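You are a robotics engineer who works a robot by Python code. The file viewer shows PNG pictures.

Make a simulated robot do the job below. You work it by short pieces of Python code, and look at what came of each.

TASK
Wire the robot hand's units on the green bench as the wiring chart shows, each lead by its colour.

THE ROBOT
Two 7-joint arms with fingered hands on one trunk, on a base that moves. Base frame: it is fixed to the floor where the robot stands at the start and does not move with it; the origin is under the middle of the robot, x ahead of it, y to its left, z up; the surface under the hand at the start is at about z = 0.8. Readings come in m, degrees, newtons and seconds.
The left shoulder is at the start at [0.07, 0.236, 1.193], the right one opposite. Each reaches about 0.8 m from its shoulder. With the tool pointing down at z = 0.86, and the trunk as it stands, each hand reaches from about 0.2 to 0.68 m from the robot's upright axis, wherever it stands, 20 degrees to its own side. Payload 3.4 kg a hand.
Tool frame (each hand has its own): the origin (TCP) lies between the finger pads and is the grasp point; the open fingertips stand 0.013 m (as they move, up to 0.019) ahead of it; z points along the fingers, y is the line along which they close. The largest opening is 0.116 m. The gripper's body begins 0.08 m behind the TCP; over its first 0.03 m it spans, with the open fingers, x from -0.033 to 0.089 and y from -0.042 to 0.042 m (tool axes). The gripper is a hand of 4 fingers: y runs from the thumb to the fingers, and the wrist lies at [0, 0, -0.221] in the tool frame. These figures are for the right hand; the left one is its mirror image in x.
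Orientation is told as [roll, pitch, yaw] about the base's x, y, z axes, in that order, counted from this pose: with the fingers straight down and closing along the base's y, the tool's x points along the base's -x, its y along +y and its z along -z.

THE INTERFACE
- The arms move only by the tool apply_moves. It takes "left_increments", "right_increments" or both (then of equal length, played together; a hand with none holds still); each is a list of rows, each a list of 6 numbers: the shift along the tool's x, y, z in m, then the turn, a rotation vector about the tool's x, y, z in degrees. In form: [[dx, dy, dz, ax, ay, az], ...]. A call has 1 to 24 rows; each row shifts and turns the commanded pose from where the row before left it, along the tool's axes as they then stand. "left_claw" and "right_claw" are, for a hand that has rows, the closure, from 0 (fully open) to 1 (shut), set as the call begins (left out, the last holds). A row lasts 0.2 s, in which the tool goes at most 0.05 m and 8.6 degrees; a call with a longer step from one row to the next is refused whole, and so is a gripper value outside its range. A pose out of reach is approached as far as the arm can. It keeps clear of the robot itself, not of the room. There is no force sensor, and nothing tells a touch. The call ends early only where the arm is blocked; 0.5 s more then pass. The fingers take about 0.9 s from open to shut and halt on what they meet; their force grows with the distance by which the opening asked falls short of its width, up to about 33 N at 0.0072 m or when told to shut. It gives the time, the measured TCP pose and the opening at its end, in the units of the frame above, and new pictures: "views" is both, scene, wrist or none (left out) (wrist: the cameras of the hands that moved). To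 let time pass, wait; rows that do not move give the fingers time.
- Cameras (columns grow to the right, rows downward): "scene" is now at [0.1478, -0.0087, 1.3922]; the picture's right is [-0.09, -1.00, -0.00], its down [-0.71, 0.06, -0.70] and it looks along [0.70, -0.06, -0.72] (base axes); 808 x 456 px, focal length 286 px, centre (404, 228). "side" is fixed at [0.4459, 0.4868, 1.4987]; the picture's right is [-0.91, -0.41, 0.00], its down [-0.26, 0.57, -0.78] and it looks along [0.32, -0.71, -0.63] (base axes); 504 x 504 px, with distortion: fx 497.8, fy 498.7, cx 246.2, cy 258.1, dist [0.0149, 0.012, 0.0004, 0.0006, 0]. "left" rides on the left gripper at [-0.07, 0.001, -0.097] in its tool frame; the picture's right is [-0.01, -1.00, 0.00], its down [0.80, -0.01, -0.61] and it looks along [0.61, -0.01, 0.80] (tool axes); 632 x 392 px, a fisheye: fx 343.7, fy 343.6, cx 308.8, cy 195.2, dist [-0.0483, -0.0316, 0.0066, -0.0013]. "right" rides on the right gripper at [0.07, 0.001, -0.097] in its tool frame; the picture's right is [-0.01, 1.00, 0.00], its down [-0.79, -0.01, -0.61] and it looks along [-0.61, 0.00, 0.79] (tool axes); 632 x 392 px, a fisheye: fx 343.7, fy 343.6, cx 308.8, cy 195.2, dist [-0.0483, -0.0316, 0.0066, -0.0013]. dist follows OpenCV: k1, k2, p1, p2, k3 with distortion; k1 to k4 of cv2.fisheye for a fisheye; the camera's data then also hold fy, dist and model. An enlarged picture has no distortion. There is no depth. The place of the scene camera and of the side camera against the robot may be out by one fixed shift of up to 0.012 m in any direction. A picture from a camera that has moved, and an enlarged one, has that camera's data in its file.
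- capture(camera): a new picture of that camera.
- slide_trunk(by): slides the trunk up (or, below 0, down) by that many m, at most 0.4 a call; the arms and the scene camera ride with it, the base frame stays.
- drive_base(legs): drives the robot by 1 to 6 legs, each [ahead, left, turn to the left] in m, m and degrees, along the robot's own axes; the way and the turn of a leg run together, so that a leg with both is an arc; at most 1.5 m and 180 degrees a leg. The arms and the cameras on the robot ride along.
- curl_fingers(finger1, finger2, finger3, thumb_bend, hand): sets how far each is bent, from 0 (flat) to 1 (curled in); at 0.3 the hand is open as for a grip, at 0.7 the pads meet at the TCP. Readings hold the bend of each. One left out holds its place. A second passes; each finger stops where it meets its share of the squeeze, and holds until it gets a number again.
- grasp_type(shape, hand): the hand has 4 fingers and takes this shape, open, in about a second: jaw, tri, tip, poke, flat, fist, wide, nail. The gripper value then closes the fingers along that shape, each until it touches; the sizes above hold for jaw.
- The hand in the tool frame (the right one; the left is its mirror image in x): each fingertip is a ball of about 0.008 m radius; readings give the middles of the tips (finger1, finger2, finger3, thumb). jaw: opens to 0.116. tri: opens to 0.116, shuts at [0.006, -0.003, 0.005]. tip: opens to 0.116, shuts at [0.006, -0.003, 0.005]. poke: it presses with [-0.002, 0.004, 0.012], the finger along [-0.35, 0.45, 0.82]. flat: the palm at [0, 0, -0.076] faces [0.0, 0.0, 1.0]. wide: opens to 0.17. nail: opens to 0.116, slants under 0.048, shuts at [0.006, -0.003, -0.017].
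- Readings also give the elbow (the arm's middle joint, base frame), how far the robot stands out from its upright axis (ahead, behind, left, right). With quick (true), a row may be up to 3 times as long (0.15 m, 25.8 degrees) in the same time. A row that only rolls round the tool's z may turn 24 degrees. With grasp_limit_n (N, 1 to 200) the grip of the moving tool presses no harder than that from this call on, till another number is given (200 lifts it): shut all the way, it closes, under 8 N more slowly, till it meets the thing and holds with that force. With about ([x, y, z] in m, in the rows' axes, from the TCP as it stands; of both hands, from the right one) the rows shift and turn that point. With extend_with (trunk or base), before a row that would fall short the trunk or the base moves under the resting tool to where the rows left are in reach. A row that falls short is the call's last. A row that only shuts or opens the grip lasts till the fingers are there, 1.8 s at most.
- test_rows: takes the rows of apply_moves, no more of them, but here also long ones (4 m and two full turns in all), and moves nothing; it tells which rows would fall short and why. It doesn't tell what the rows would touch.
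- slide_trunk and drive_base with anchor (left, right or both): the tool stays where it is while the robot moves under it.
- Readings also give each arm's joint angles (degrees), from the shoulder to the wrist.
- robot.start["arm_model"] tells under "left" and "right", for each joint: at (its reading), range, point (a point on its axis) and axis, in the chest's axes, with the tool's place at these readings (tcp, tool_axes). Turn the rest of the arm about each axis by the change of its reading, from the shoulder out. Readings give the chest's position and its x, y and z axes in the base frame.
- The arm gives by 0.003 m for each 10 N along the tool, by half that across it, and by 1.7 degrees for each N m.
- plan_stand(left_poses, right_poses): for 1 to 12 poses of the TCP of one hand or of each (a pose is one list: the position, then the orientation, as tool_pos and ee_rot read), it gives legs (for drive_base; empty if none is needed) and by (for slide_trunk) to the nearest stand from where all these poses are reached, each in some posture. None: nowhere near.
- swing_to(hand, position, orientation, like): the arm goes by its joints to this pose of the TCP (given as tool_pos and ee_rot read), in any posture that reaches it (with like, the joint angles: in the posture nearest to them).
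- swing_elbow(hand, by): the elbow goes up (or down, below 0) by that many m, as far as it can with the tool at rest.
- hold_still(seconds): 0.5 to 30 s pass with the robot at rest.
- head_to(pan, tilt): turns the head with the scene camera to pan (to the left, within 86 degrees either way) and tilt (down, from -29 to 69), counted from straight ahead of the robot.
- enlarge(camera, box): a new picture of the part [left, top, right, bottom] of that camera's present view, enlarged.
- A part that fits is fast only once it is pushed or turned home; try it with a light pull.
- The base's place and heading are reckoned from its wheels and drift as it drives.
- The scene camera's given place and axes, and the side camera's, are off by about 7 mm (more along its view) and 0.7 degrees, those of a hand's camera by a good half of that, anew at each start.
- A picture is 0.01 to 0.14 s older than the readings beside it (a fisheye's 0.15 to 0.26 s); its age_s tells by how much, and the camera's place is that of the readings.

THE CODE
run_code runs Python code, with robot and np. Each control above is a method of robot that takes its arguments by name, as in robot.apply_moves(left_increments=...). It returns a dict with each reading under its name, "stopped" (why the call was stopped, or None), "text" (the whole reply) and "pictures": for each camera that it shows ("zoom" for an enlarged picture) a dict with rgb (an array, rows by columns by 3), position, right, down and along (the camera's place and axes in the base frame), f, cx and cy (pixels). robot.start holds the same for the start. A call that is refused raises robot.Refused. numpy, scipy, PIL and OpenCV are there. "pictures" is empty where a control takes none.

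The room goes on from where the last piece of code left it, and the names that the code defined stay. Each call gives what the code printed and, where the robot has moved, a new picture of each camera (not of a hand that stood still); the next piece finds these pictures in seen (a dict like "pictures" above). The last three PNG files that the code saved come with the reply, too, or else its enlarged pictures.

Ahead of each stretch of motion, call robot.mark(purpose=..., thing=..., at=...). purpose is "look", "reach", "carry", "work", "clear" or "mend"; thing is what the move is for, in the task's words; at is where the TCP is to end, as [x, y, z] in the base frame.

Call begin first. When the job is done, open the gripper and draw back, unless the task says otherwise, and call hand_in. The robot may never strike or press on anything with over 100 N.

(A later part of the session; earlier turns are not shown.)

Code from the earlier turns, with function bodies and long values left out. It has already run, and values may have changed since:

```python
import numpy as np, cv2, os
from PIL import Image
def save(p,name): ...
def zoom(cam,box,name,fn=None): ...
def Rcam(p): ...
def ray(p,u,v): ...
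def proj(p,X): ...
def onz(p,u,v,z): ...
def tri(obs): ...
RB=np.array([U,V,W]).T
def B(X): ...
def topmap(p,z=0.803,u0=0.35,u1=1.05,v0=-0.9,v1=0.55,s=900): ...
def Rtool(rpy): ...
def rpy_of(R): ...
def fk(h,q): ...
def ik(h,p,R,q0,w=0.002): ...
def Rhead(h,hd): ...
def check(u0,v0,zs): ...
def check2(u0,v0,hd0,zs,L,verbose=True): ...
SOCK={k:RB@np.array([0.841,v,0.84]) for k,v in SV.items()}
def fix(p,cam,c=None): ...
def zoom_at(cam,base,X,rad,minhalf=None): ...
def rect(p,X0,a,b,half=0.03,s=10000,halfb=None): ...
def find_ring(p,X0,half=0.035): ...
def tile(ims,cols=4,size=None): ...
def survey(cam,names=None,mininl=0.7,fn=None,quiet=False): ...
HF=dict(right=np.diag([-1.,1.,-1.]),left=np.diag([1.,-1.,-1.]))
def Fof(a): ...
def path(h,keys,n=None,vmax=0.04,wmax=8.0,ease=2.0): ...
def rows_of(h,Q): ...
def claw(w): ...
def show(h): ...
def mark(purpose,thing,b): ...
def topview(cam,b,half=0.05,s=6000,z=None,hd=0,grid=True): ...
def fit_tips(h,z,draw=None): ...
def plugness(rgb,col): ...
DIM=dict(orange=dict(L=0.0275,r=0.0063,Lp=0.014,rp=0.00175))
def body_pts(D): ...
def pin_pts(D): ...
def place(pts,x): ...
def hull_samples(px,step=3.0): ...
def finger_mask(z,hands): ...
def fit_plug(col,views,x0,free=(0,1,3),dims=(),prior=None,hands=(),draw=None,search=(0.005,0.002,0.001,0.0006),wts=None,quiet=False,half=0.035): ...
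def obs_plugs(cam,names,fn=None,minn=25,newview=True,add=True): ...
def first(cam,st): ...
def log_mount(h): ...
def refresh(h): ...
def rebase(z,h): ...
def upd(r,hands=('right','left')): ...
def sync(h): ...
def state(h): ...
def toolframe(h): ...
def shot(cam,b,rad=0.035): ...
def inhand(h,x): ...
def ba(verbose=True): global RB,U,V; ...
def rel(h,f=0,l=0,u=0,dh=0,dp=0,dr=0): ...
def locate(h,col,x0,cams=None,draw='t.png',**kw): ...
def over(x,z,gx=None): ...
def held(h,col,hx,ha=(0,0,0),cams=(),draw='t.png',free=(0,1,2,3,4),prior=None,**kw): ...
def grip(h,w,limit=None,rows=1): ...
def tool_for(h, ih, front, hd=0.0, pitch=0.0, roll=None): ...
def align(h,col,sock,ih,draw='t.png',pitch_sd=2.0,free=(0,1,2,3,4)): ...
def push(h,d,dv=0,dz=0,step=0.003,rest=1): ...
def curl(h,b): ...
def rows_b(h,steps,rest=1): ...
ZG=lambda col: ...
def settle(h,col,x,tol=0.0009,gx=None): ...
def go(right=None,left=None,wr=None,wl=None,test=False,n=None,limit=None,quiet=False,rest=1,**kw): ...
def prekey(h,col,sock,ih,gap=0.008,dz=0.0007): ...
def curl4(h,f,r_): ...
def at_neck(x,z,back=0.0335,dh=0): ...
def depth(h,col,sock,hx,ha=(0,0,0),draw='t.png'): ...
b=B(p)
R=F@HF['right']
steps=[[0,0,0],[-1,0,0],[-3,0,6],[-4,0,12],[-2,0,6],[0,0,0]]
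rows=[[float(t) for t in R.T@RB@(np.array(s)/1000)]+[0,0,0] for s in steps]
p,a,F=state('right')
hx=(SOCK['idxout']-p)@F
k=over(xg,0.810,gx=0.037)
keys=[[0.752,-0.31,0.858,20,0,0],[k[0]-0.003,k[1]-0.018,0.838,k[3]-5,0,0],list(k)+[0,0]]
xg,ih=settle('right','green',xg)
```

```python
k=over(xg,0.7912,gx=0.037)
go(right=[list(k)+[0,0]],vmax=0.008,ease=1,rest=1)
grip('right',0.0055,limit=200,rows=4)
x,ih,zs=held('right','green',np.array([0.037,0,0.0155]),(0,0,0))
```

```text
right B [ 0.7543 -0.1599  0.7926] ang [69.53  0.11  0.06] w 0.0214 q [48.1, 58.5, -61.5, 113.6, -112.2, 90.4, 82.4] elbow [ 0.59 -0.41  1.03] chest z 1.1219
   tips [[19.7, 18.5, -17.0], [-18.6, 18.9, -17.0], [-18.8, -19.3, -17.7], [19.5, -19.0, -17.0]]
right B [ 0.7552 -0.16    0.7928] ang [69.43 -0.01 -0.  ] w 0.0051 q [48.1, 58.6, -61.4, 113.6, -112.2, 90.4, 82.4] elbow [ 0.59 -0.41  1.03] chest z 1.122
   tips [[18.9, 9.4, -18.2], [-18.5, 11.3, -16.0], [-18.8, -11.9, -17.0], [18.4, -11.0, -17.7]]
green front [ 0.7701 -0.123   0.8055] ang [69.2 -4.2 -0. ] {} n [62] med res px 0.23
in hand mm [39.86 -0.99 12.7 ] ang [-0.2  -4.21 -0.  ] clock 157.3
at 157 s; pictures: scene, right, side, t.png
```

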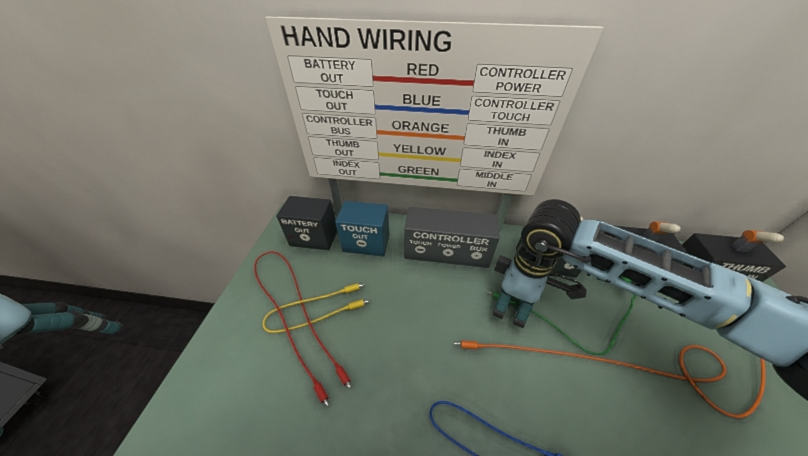

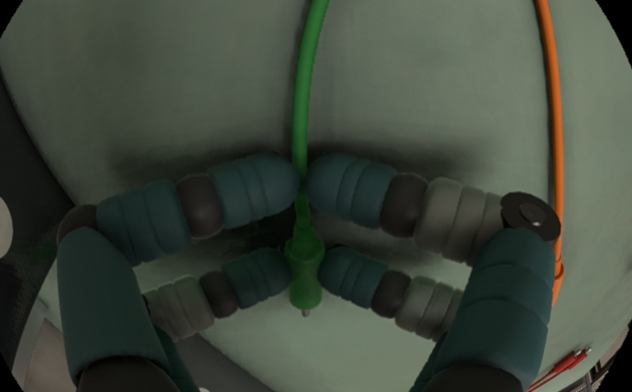

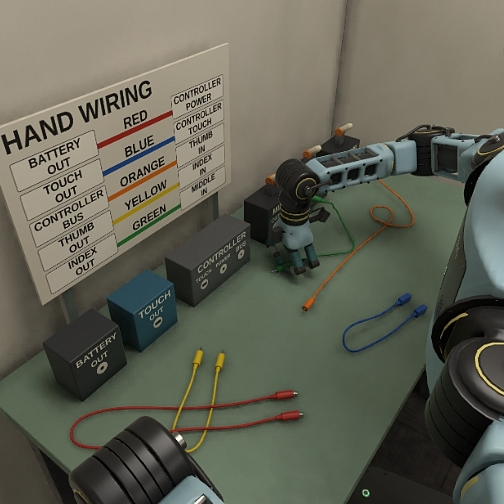

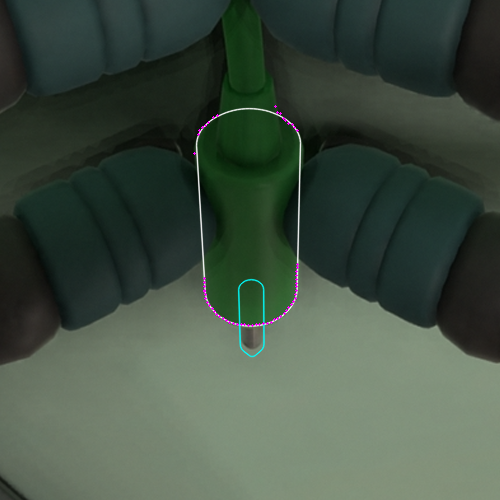

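```python
ih0=(np.array([0.0372,-0.0005,0.0132]),np.array([0.5,3.0,0.]))
def prekey2(h,col,sock,ih,gap=0.008,pitch=1.0,dz=0.0):
    return tool_for(h,ih,B(SOCK[sock])-[DIM[col]['Lp']+gap,0,-dz],pitch=pitch)
kp=prekey2('right','green','midin',ih0,gap=0.009); print(np.round(kp,4))
p,a,F=state('right'); b=B(p)
mark('carry','green plug to MIDDLE IN',kp)
keys=[[b[0],b[1],b[2]+0.012,a[0],0,0],[b[0]-0.001,b[1]-0.015,0.820,a[0]-7,-0.3,0],[0.757,-0.225,0.829,33,-1,0],[0.766,-0.268,0.829,8,-1.8,0],kp]
go(right=keys,vmax=0.010,wmax=6,ease=2,rest=2)
e,x,ih=align('right','green','midin',ih0)
```

```text
[ 0.7771 -0.2784  0.8266 -0.5003 -1.9999  0.0175]
right B [ 0.777  -0.2785  0.8254] ang [-0.76 -1.77 -0.03] w 0.0052 q [42.2, 77.6, -51.3, 112.6, -103.0, 84.5, 135.4] elbow [ 0.54 -0.47  1.08] chest z 1.1219
   tips [[18.1, 11.3, -17.0], [-19.5, 11.0, -17.1], [-18.7, -10.7, -16.8], [18.2, -10.5, -16.7]]
green front [ 0.8141 -0.2792  0.8394] ang [-0.4 -1.8 -0. ] {} n [65] med res px 0.48
in hand mm [37.58 -0.22 12.84] ang [ 0.36  0.   -0.  ] clock 161.4
ring r 11.053 inl 0.88; seen-map mm plane [-0.   -0.04 -0.38] size [-0.4  -0.03 -0.16]
tip - socket mm: by plane [-8.68 -0.08 -0.87] by size [-8.28 -0.09 -1.09] plug heading -0.4 pitch -1.8 roll -0.0
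at 161 s; pictures: scene, right, side, t.png
```

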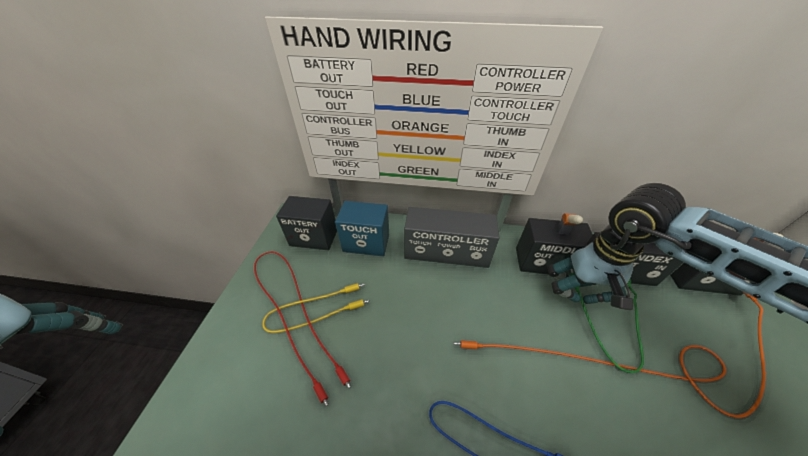

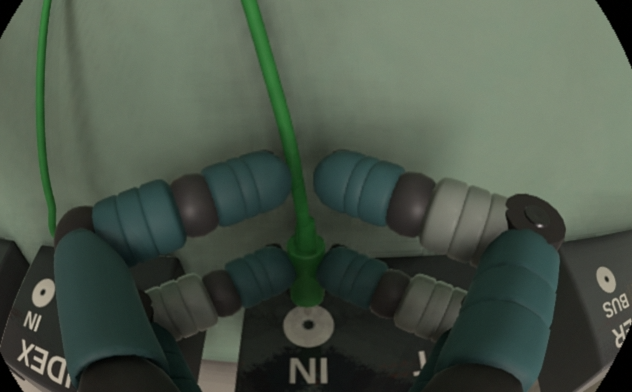

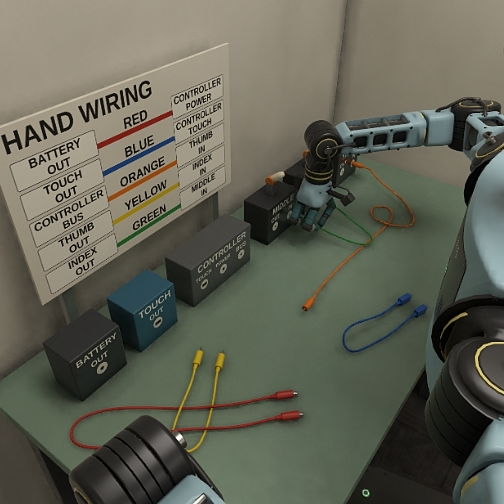

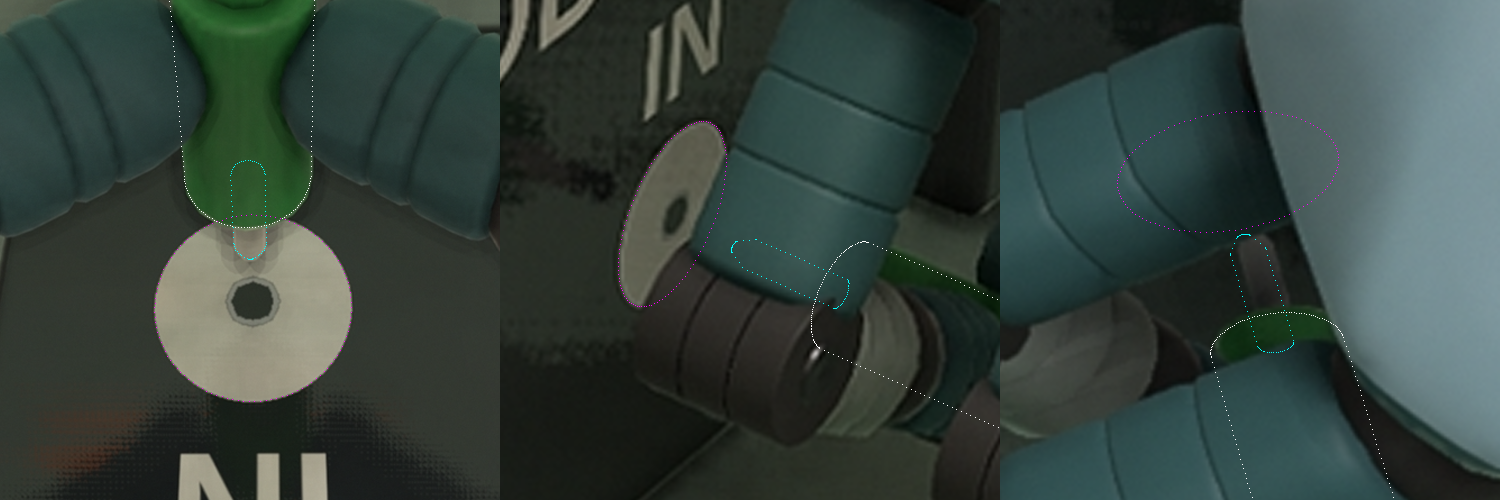

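```python
b=B(state('right')[0]); mark('work','green plug into MIDDLE IN',b+[0.016,0,0.001])
r=rows_b('right',[[2,0.05,0.7],[3,0.05,0.3],[3,0,0],[2.5,0,0],[2.5,0,0],[2,0,0],[1.2,0,0]],rest=2)
x,ih=depth('right','green','midin',ih[0],ih[1])
```

```text
right B [ 0.7924 -0.2786  0.8269] ang [-0.7  -1.84 -0.04] w 0.005 q [43.6, 74.6, -51.1, 108.8, -103.9, 86.2, 133.5] elbow [ 0.54 -0.47  1.07] chest z 1.1236
   tips [[18.1, 11.3, -17.0], [-18.2, 10.1, -18.2], [-19.0, -8.9, -18.9], [18.2, -10.5, -16.7]]
   moved mm [15.38 -0.02  1.5 ] asked [16.2  0.1  1. ]
green front [ 0.8265 -0.2791  0.8396] ang [ 1.  -8.5 -0.1] {} n [67] med res px 0.28
in hand mm [34.52 -0.15 11.62] ang [ 1.72 -6.71  0.04] clock 163.4
ring r 11.00 inl 0.56; front - face (mm): [array([-12.06,  -0.17,   0.  ]), array([-12.08,  -0.17,   0.  ])] raw [-10.33  -0.22  -1.21]
at 163 s; pictures: scene, right, side, t.png
```

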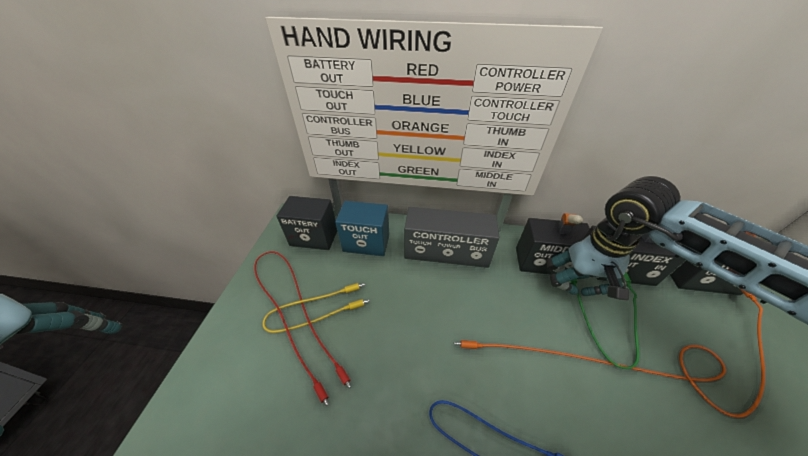

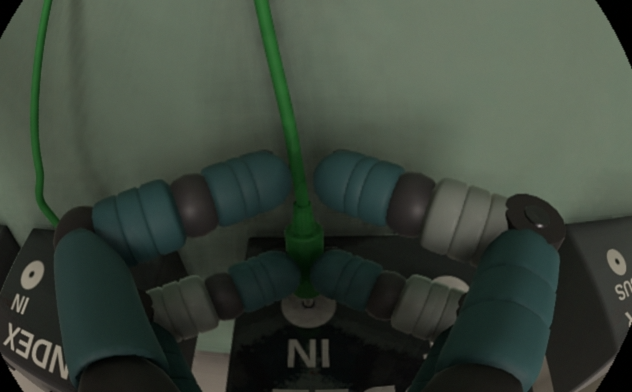

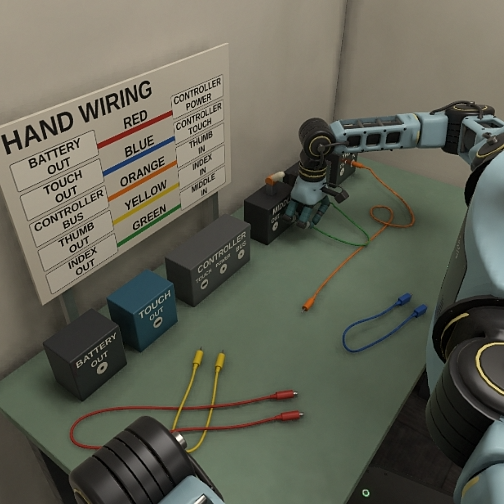

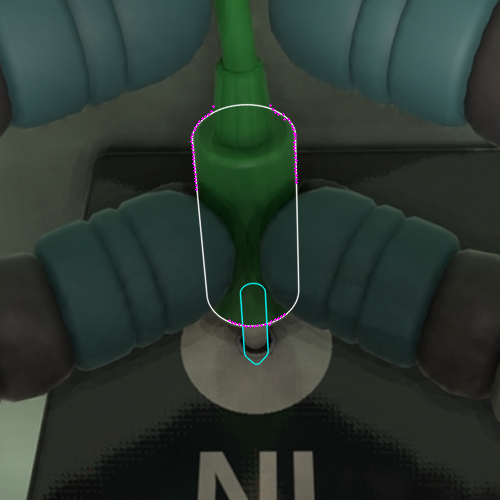

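```python
S=SOCK['midin']
ims=[]
for cam,rad in (('right',0.02),('side',0.04),('scene',0.04)):
    z=shot(cam,B(S)-[0.012,0,0],rad); im=np.asarray(z['rgb']).astype(np.float32); im=(255*(im/255)**0.6).astype(np.uint8); Image.fromarray(im).save({'right':'a','side':'b','scene':'c'}[cam]+'.png')
```

```text
at 163 s; pictures: a.png, b.png, c.png
```

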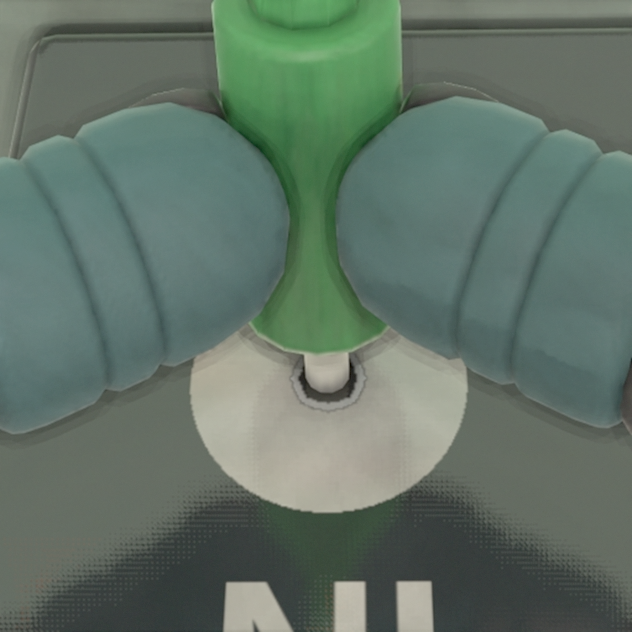

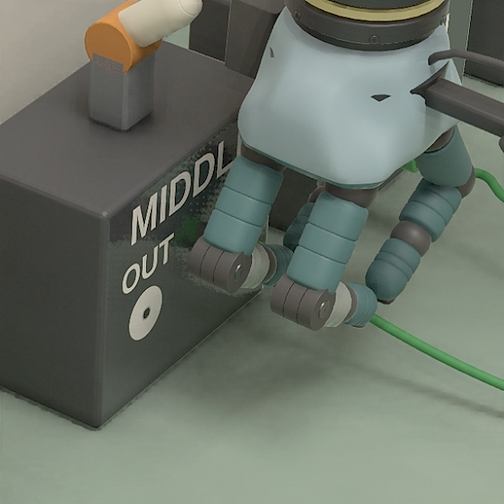

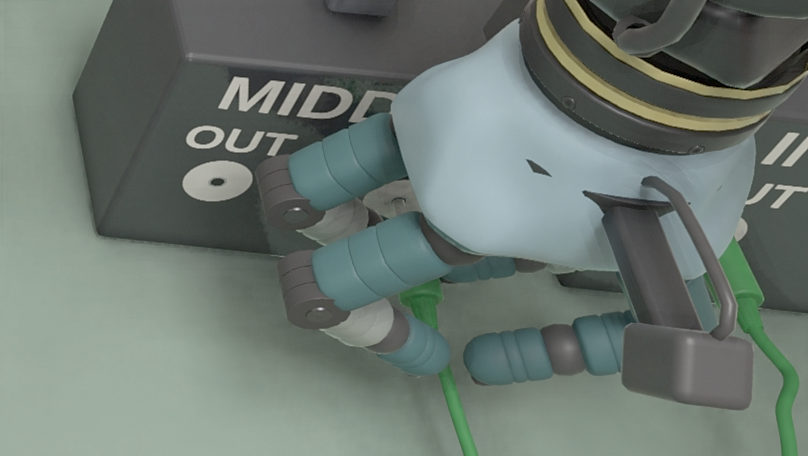

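```python
b=B(state('right')[0]); mark('work','green plug into MIDDLE IN',b+[0.002,0,0.0035])
r=rows_b('right',[[0,0,1.2],[0.2,0,1.2],[0.8,0,0.9],[1.0,0,0.2]],rest=2)
x,ih=depth('right','green','midin',ih[0],(1.5,-1,0))
```

```text
right B [ 0.7947 -0.2783  0.8305] ang [-0.74 -1.79 -0.03] w 0.0049 q [44.1, 74.4, -50.8, 108.4, -103.7, 86.9, 133.3] elbow [ 0.54 -0.46  1.07] chest z 1.1226
   tips [[18.1, 11.3, -17.0], [-18.8, 9.7, -17.1], [-19.1, -10.5, -17.5], [18.2, -10.5, -16.7]]
   moved mm [2.3  0.25 3.61] asked [2.  0.  3.5]
green front [ 0.8239 -0.2789  0.8296] ang [ 1.6 22.  -0.1] {} n [59] med res px 1.04
in hand mm [29.22 -0.18 -1.8 ] ang [ 2.39 23.76  0.04] clock 165.2
ring r 10.96 inl 0.36; front - face (mm): [array([-25.27,  -0.05,   0.  ]), array([-25.41,  -0.05,   0.  ])] raw [-12.89  -0.48 -10.74]
at 165 s; pictures: scene, right, side, t.png
```

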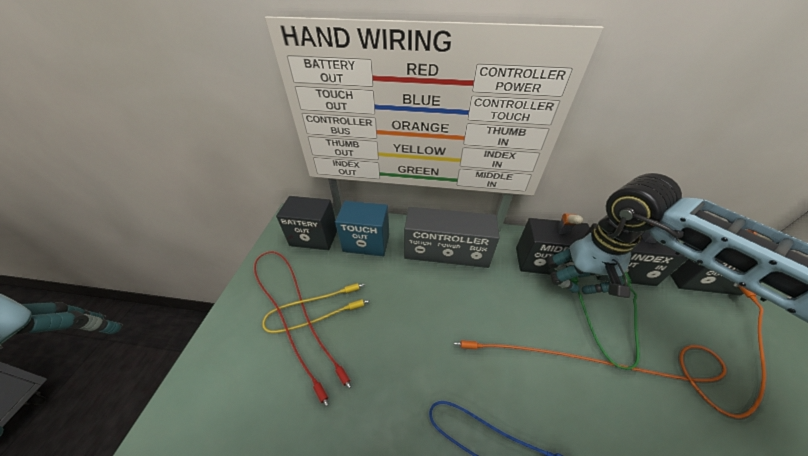

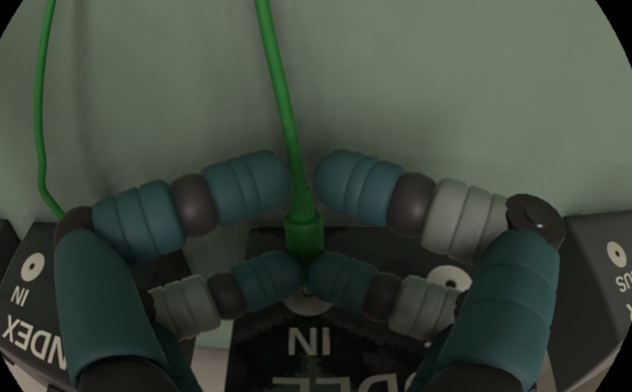

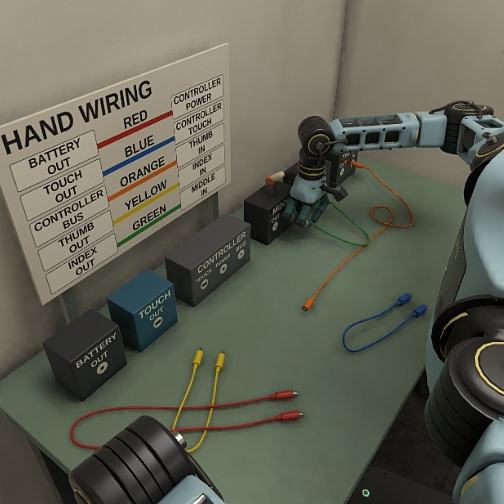

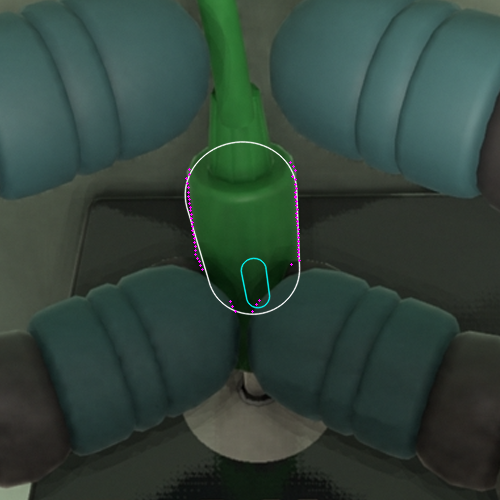

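```python
z=shot('right',B(S)-[0.025,0,0.004],0.035); im=np.asarray(z['rgb']).astype(np.float32); im=(255*(im/255)**0.6).astype(np.uint8); Image.fromarray(im).save('a.png')
z2=shot('scene',B(S)-[0.025,0,0.004],0.035); im=np.asarray(z2['rgb']).astype(np.float32); im=(255*(im/255)**0.6).astype(np.uint8); Image.fromarray(im).save('b.png')
```

```text
at 165 s; pictures: a.png, b.png
```

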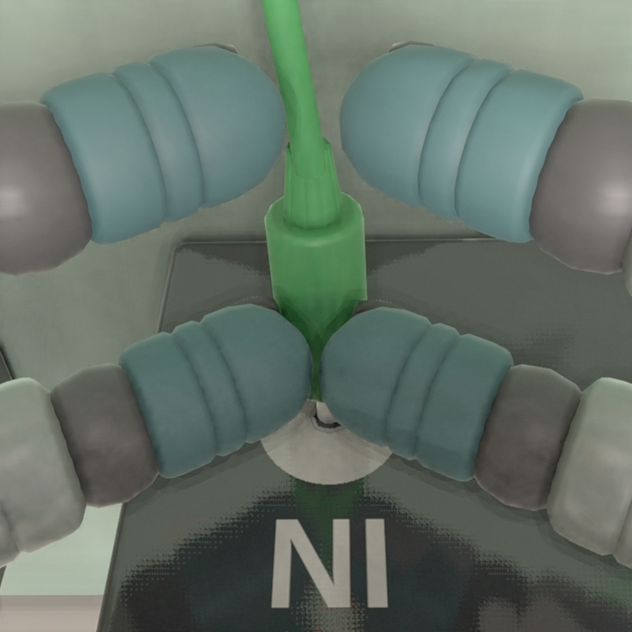

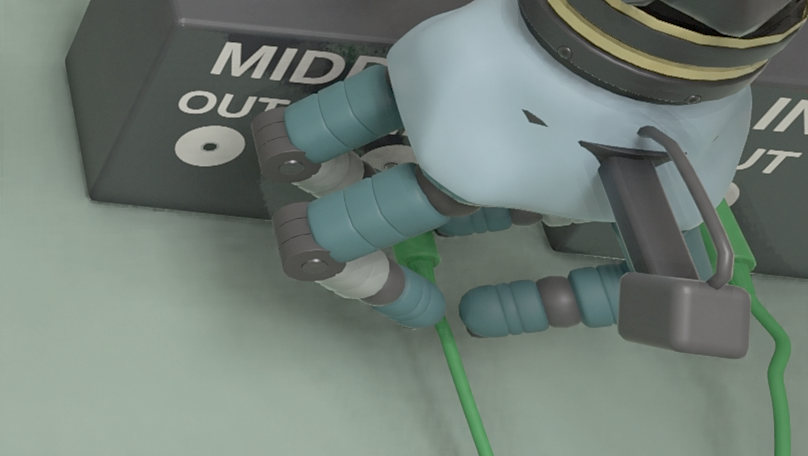

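```python
rr=find_ring(shot('right',B(S),0.02),S,0.022); print(B(rr['X']-S)*1000, rr['r'], rr['inl'])
def hang(d,th,ps,Sx,col='green'):
    F=Fof([ps,th,0]); P=Sx-F[:,0]*(DIM[col]['Lp']-d); return np.r_[B(P),ps,th,0]
for d in (0.002,0.003,0.004):
  for th in (-6,-9,-12,-15):
    xx=hang(d,th,1.5,S); r_=DIM['green']['r']; L=DIM['green']['L']
    px=proj(z,place(np.array([[0,0,r_-0.0003],[-L+0.0003,0,r_-0.0003],[-L+0.0003,0,-r_+0.0003],[-L+0.001,r_,0],[-L+0.001,-r_,0]]),xx))
    print(d,th,'front top y %.0f rear top y %.0f rear bottom y %.0f sides x %.0f %.0f'%(px[0,1],px[1,1],px[2,1],px[3,0],px[4,0]))
print(proj(z,S))
```

```text
[ 0.      0.8473 -0.7025] 0.010953529852562056 0.35833333333333334
0.002 -6 front top y 400 rear top y 245 rear bottom y 187 sides x 359 259
0.002 -9 front top y 395 rear top y 233 rear bottom y 181 sides x 359 260
0.002 -12 front top y 390 rear top y 222 rear bottom y 175 sides x 359 261
0.002 -15 front top y 385 rear top y 211 rear bottom y 170 sides x 358 263
0.003 -6 front top y 405 rear top y 252 rear bottom y 193 sides x 359 260
0.003 -9 front top y 400 rear top y 240 rear bottom y 187 sides x 359 261
0.003 -12 front top y 396 rear top y 228 rear bottom y 181 sides x 359 262
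0.003 -15 front top y 391 rear top y 218 rear bottom y 177 sides x 359 263
0.004 -6 front top y 410 rear top y 258 rear bottom y 199 sides x 359 260
0.004 -9 front top y 405 rear top y 246 rear bottom y 193 sides x 359 261
0.004 -12 front top y 401 rear top y 235 rear bottom y 188 sides x 359 263
0.004 -15 front top y 397 rear top y 225 rear bottom y 183 sides x 359 264
[[324.3846 422.5767]]
at 165 s; pictures: 800_zoom.png
```

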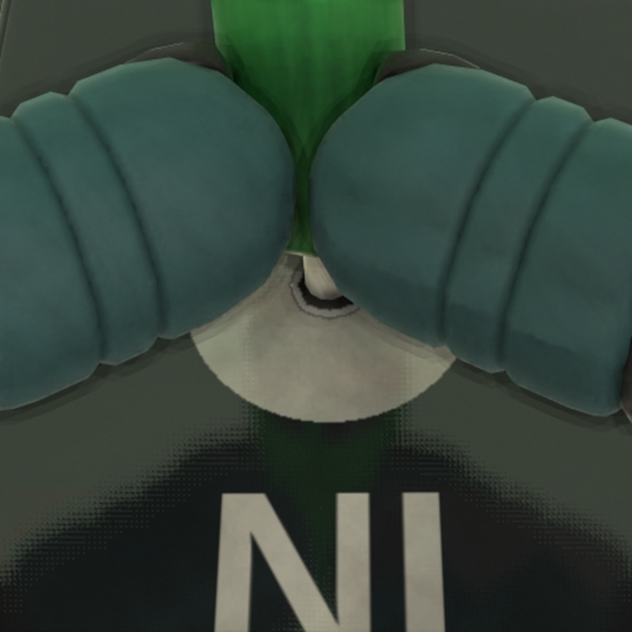

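```python
p,a,F=state('right'); b=B(p); R=F@HF['right']
mark('mend','green plug hanging in MIDDLE IN',[0.791,b[1],0.8167])
steps=[[0,0,0],[0,0,0],[-1,0,-4],[-1.7,0,-6],[-1,0,-3.8],[0,0,0]]
rows=[[float(t) for t in R.T@RB@(np.array(s)/1000)]+[0,0,0] for s in steps]
r=upd(robot.apply_moves(right_increments=rows,right_claw=claw(0.020))); show('right')
p,a,F=state('right'); xx=hang(0.004,-12,1.5,S); ihh=inhand('right',xx)
x,ih,zs=held('right','green',ihh[0],ihh[1],prior={4:4.0})
```

```text
right B [ 0.7919 -0.2791  0.8159] ang [-0.75 -1.69  0.05] w 0.0195 q [42.5, 74.4, -51.6, 108.6, -104.7, 84.8, 133.6] elbow [ 0.54 -0.46  1.06] chest z 1.1226
   tips [[19.1, 18.3, -16.8], [-19.5, 17.1, -17.0], [-18.7, -18.9, -17.3], [19.6, -18.3, -17.2]]
green front [ 0.8261 -0.2794  0.8388] ang [ 1.6 -4.9  0. ] {} n [137] med res px 0.20
in hand mm [34.87  0.18 21.8 ] ang [ 2.33 -3.21  0.02] clock 167.2
at 167 s; pictures: scene, right, side, t.png
```

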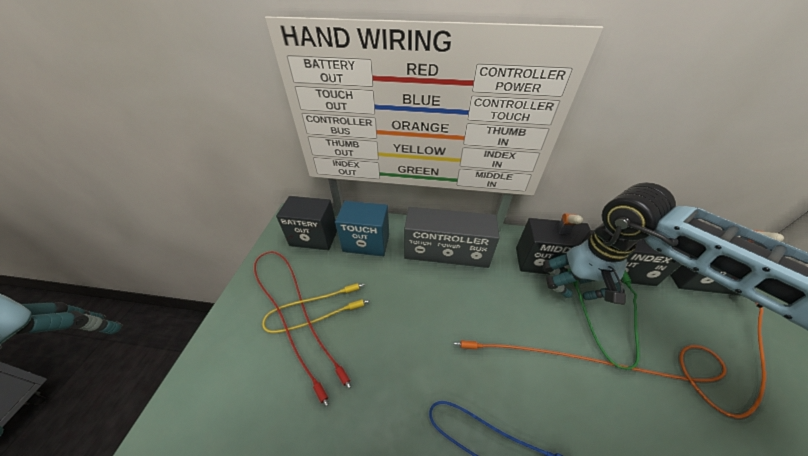

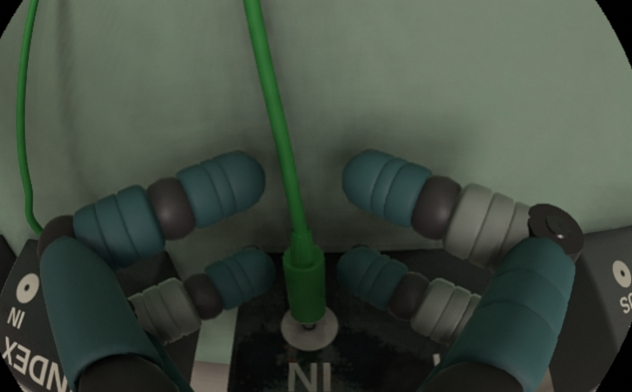

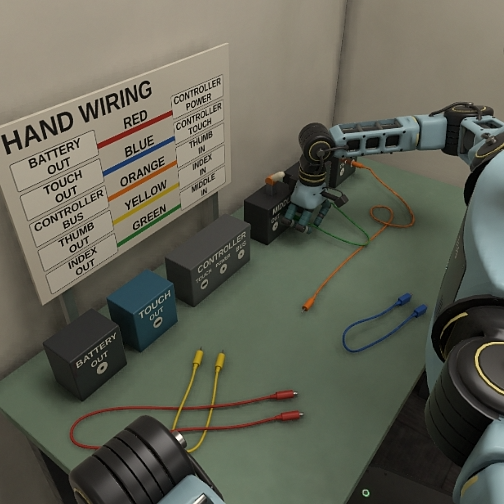

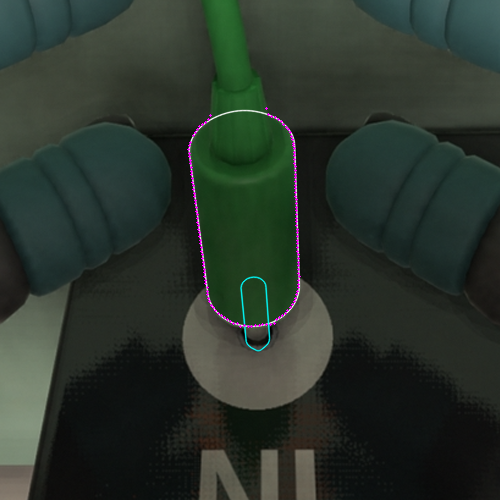

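```python
xx,ihh=depth('right','green','midin',ih[0],ih[1],draw=None)
p,a,F=state('right'); R=F@HF['right']
steps=[[-0.8,-0.4,3.0],[0,0,0],[0,0,0],[0,0,0]]
rows=[[float(t) for t in R.T@RB@(np.array(s)/1000)]+[0,0,0] for s in steps]
r=upd(robot.apply_moves(right_increments=rows,right_claw=claw(0.0065))); show('right')
x,ih=depth('right','green','midin',[0.0357,0.0003,0.0188],(2.3,-3,0))
```

```text
green front [ 0.8261 -0.2794  0.8388] ang [ 1.6 -4.9  0. ] {} n [137] med res px 0.08
in hand mm [34.86  0.2  21.8 ] ang [ 2.34 -3.2   0.02] clock 167.2
ring r 11.04 inl 0.77; front - face (mm): [array([-12.08,  -0.24,   0.  ]), array([-12.05,  -0.24,   0.  ])] raw [-10.76  -0.28  -0.8 ]
right B [ 0.791  -0.2791  0.8197] ang [-0.73 -1.78  0.06] w 0.0071 q [42.6, 74.8, -51.4, 109.0, -104.3, 85.0, 133.7] elbow [ 0.54 -0.47  1.07] chest z 1.1226
   tips [[19.2, 12.3, -16.0], [-19.1, 13.3, -15.6], [-19.1, -13.3, -16.0], [19.7, -12.2, -16.9]]
green front [ 0.8261 -0.2791  0.8408] ang [ 1.5 -3.5 -0. ] {} n [88] med res px 0.25
in hand mm [35.73  0.44 19.94] ang [ 2.19 -1.73 -0.  ] clock 168.6
ring r 11.00 inl 0.76; front - face (mm): [array([-11.91,  -0.27,   0.  ]), array([-11.93,  -0.27,   0.  ])] raw [-10.71  -0.31  -0.74]
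at 169 s; pictures: scene, right, side, t.png
```

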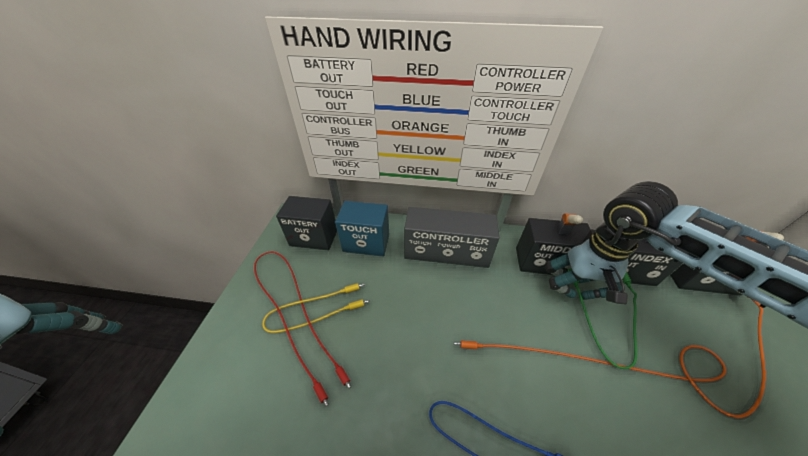

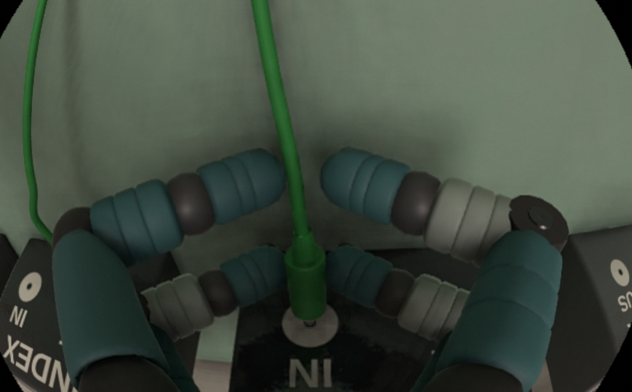

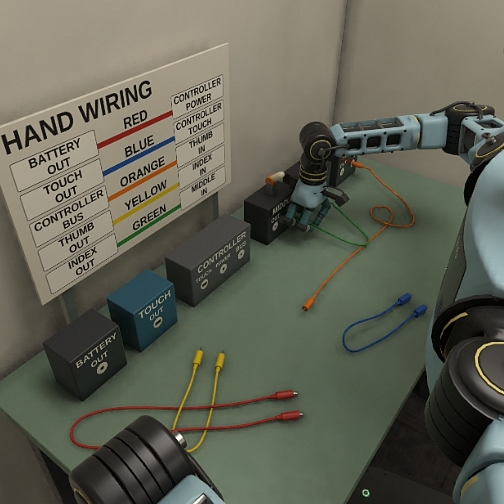

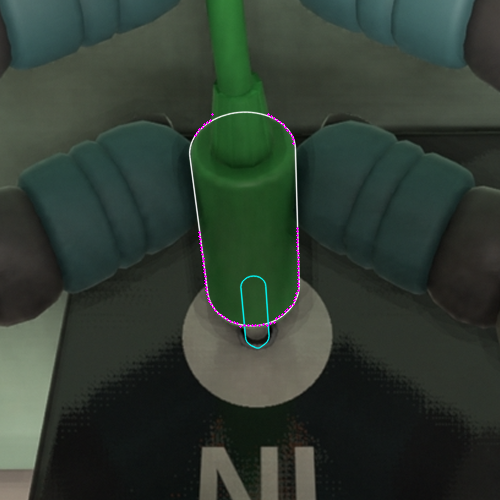

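```python
b=B(state('right')[0]); mark('work','green plug into MIDDLE IN',b+[0.005,0.0007,0.0012])
r=rows_b('right',[[0.2,0.5,0.8],[1.2,0.2,0.4],[1.8,0,0],[1.8,0,0]],rest=2)
x,ih=depth('right','green','midin',ih[0],(1,0,0))
```

```text
right B [ 0.7943 -0.2794  0.8202] ang [-0.79 -1.89 -0.04] w 0.0072 q [43.2, 73.8, -51.3, 107.8, -104.6, 85.7, 133.2] elbow [ 0.54 -0.46  1.06] chest z 1.1237
   tips [[18.9, 12.4, -16.6], [-18.6, 11.9, -16.9], [-19.1, -12.6, -17.6], [19.7, -12.2, -16.9]]
   moved mm [ 3.3  -0.28  0.47] asked [5.  0.7 1.2]
green front [ 0.8261 -0.2798  0.8413] ang [ 1.6  2.5 -0.1] {} n [72] med res px 0.24
in hand mm [32.52 -0.01 20.06] ang [2.39 4.39 0.05] clock 170.2
ring r 11.12 inl 0.75; front - face (mm): [array([-8.72, -0.48,  0.  ]), array([-8.64, -0.48,  0.  ])] raw [-10.67  -0.42   1.24]
at 170 s; pictures: scene, right, side, t.png
```

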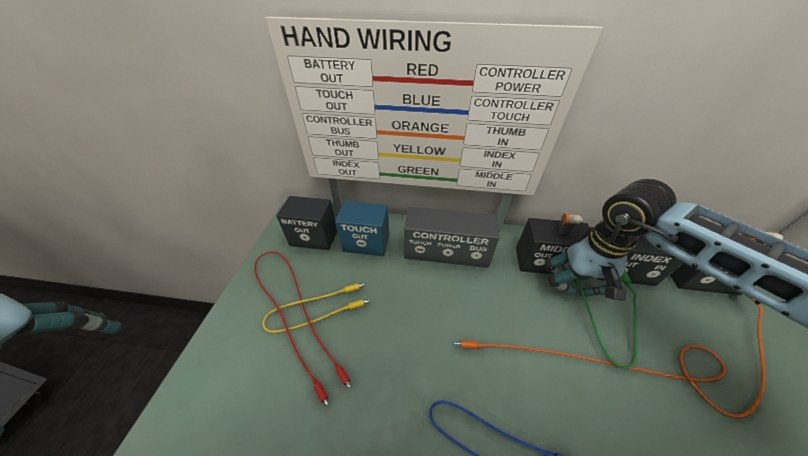

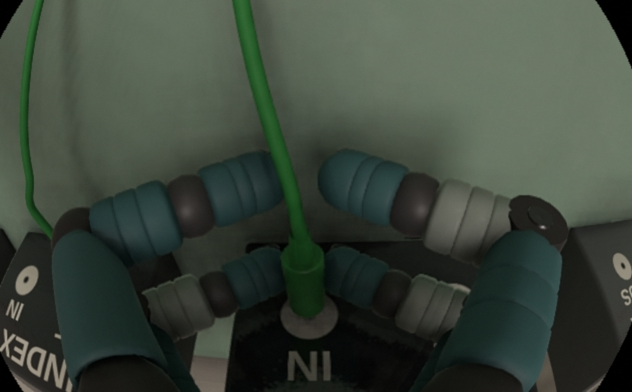

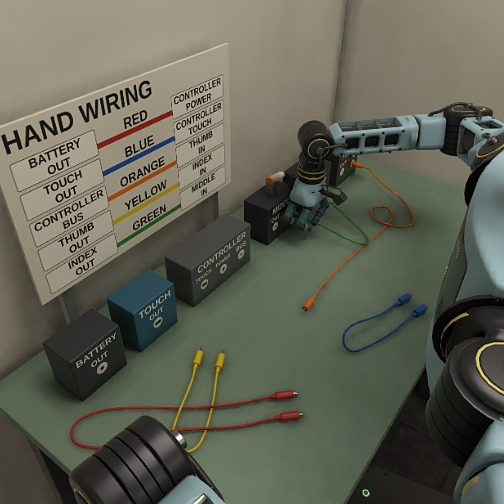

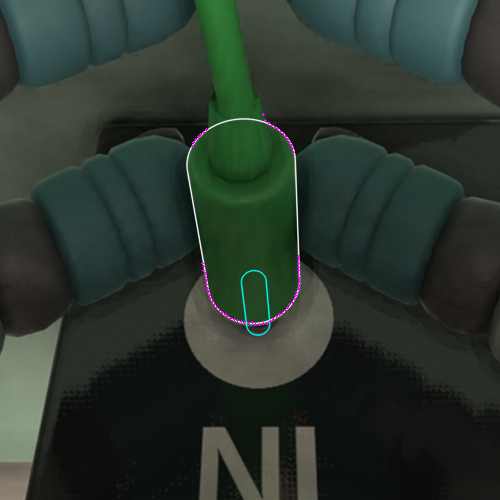

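```python
p,a,F=state('right'); b=B(p); R=F@HF['right']
mark('work','green plug in MIDDLE IN',[0.776,b[1],0.8203])
steps=[[-0.8,0,-0.3],[-0.7,0,-0.3],[-4,0,-0.2],[-8,0,0],[-6,0,0],[0,0,0]]
rows=[[float(t) for t in R.T@RB@(np.array(s)/1000)]+[0,0,0] for s in steps]
r=upd(robot.apply_moves(right_increments=rows,right_claw=claw(0.019))); show('right')
p,a,F=state('right'); xx=hang(0.005,-3.5,1.0,S); ihh=inhand('right',xx)
x,ih=depth('right','green','midin',ihh[0],ihh[1])
```

```text
right B [ 0.7765 -0.2784  0.8208] ang [-0.77 -1.86  0.01] w 0.0191 q [41.2, 77.5, -51.3, 112.6, -103.7, 83.7, 135.5] elbow [ 0.53 -0.47  1.08] chest z 1.1234
   tips [[18.6, 17.9, -16.7], [-19.4, 17.9, -17.4], [-18.9, -17.5, -18.2], [18.5, -18.1, -16.7]]
green front [ 0.8244 -0.2787  0.841 ] ang [ 0.6 -3.3  0. ] {} n [141] med res px 0.20
in hand mm [48.52  0.32 18.62] ang [ 1.41 -1.45  0.04] clock 172.0
ring r 11.18 inl 0.77; front - face (mm): [array([-11.58,  -0.07,   0.  ]), array([-11.41,  -0.07,   0.  ])] raw [-12.39  -0.04   0.46]
at 172 s; pictures: scene, right, side, t.png
```

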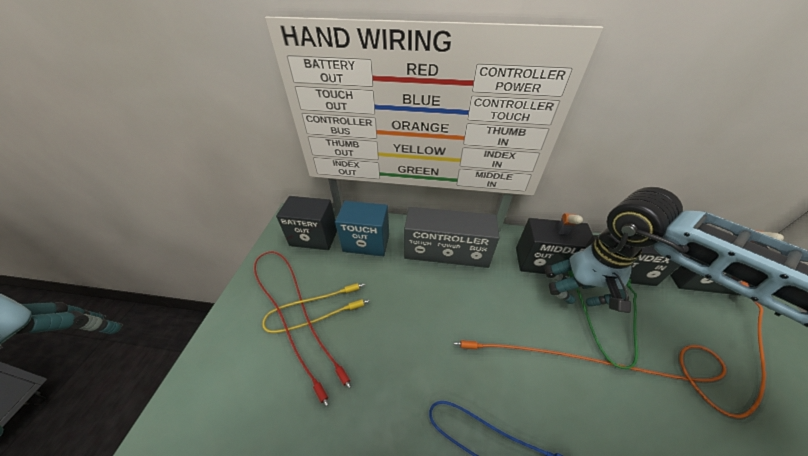

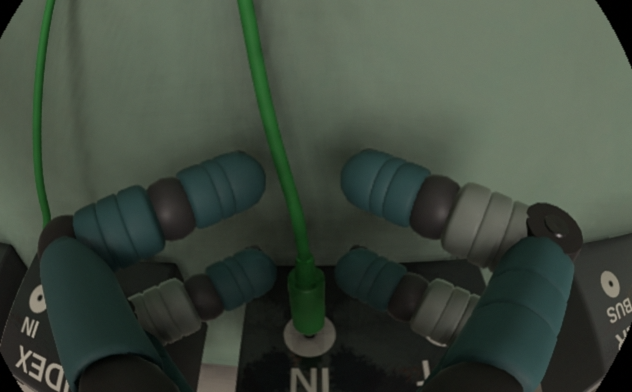

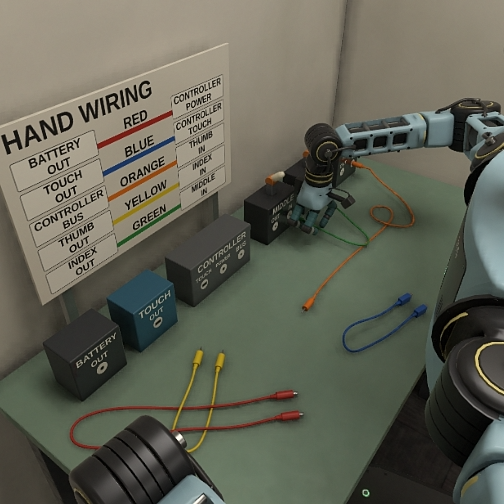

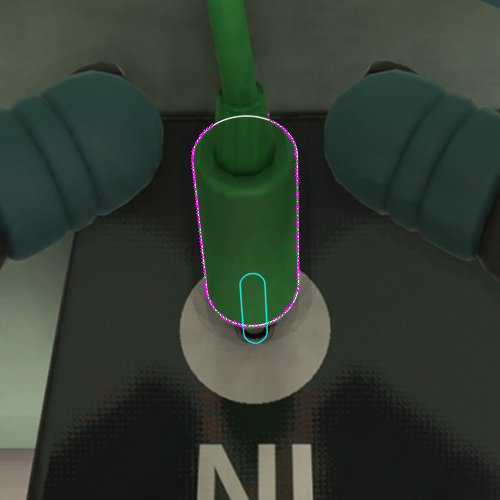

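```python
p,a,F=state('right'); R=F@HF['right']
steps=[[-2.5,-0.1,-1.5],[0,0,0],[0,0,0],[0,0,0],[0,0,0]]
rows=[[float(t) for t in R.T@RB@(np.array(s)/1000)]+[0,0,0] for s in steps]
r=upd(robot.apply_moves(right_increments=rows,right_claw=claw(0.003))); show('right')
x,ih=depth('right','green','midin',[0.053,0.0003,0.0195],(1.4,-1,0))
```

```text
right B [ 0.7742 -0.2782  0.8193] ang [-0.69 -1.88  0.01] w 0.0019 q [40.8, 77.8, -51.4, 113.1, -103.7, 83.3, 135.7] elbow [ 0.53 -0.47  1.08] chest z 1.1234
   tips [[19.0, 7.1, -18.3], [-18.2, 9.2, -18.2], [-18.8, -8.9, -18.3], [19.5, -7.7, -17.9]]
green front [ 0.8266 -0.2784  0.8413] ang [ 0.3 -1.3 -0. ] {} n [81] med res px 0.23
in hand mm [53.17  0.36 20.22] ang [ 1.03  0.61 -0.01] clock 173.5
ring r 11.03 inl 0.77; front - face (mm): [array([-11.37,  -0.02,   0.  ]), array([-11.36,  -0.02,   0.  ])] raw [-10.18  -0.05  -0.62]
at 174 s; pictures: scene, right, side, t.png
```

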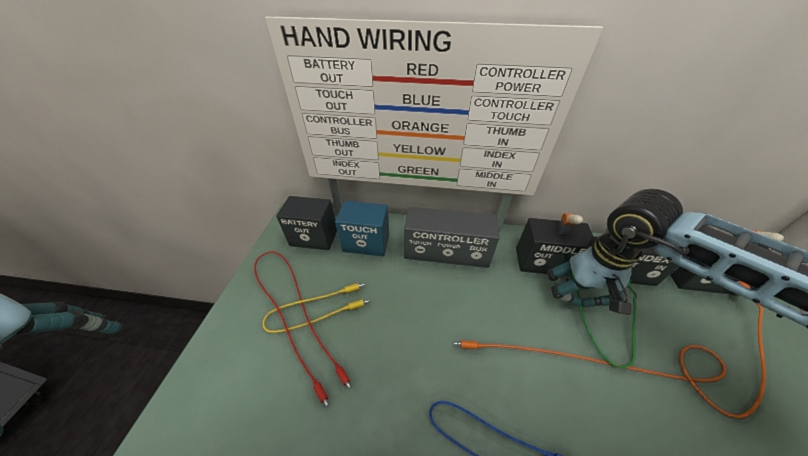

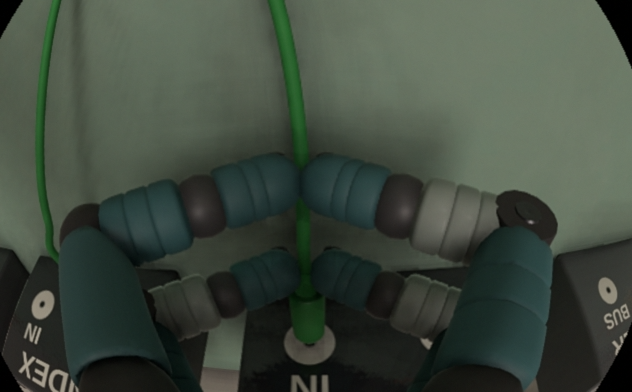

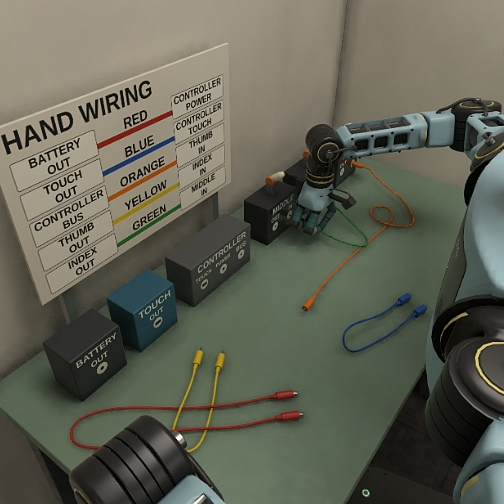

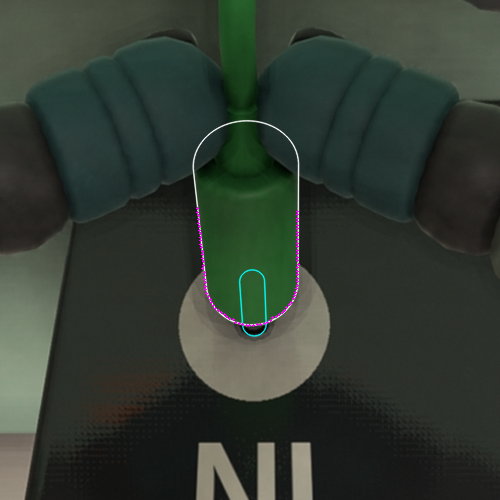

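```python
def rims(h,col,xs,name='a.png',rad=0.03):
    c=B(place(np.array([[-0.012,0,0]]),xs[0])[0]); z=shot(h,c,rad); im=np.asarray(z['rgb']).astype(np.float32); im=(255*(im/255)**0.6).astype(np.uint8)
    k=1.5; im=cv2.resize(im,None,fx=k,fy=k,interpolation=cv2.INTER_CUBIC); D=DIM[col]; th=np.linspace(0,np.pi,40)
    for xx,cl in zip(xs,[(255,0,0),(255,255,0),(255,0,255),(0,0,255)]):
        for X in (0,-D['L']):
            P=np.c_[np.full(40,X),D['r']*np.cos(th),D['r']*np.sin(th)]; px=proj(z,place(P,xx))*k
            for q in px: cv2.circle(im,(int(q[0]),int(q[1])),1,cl,-1)
    Image.fromarray(im).save(name); return z
rr=find_ring(shot('right',B(S),0.02),S,0.022); Sx=rr['X']
z=rims('right','green',[hang(0.0033,t,0.3,Sx) for t in (0,-4,-8,-12)])
```

```text
at 174 s; pictures: a.png
```

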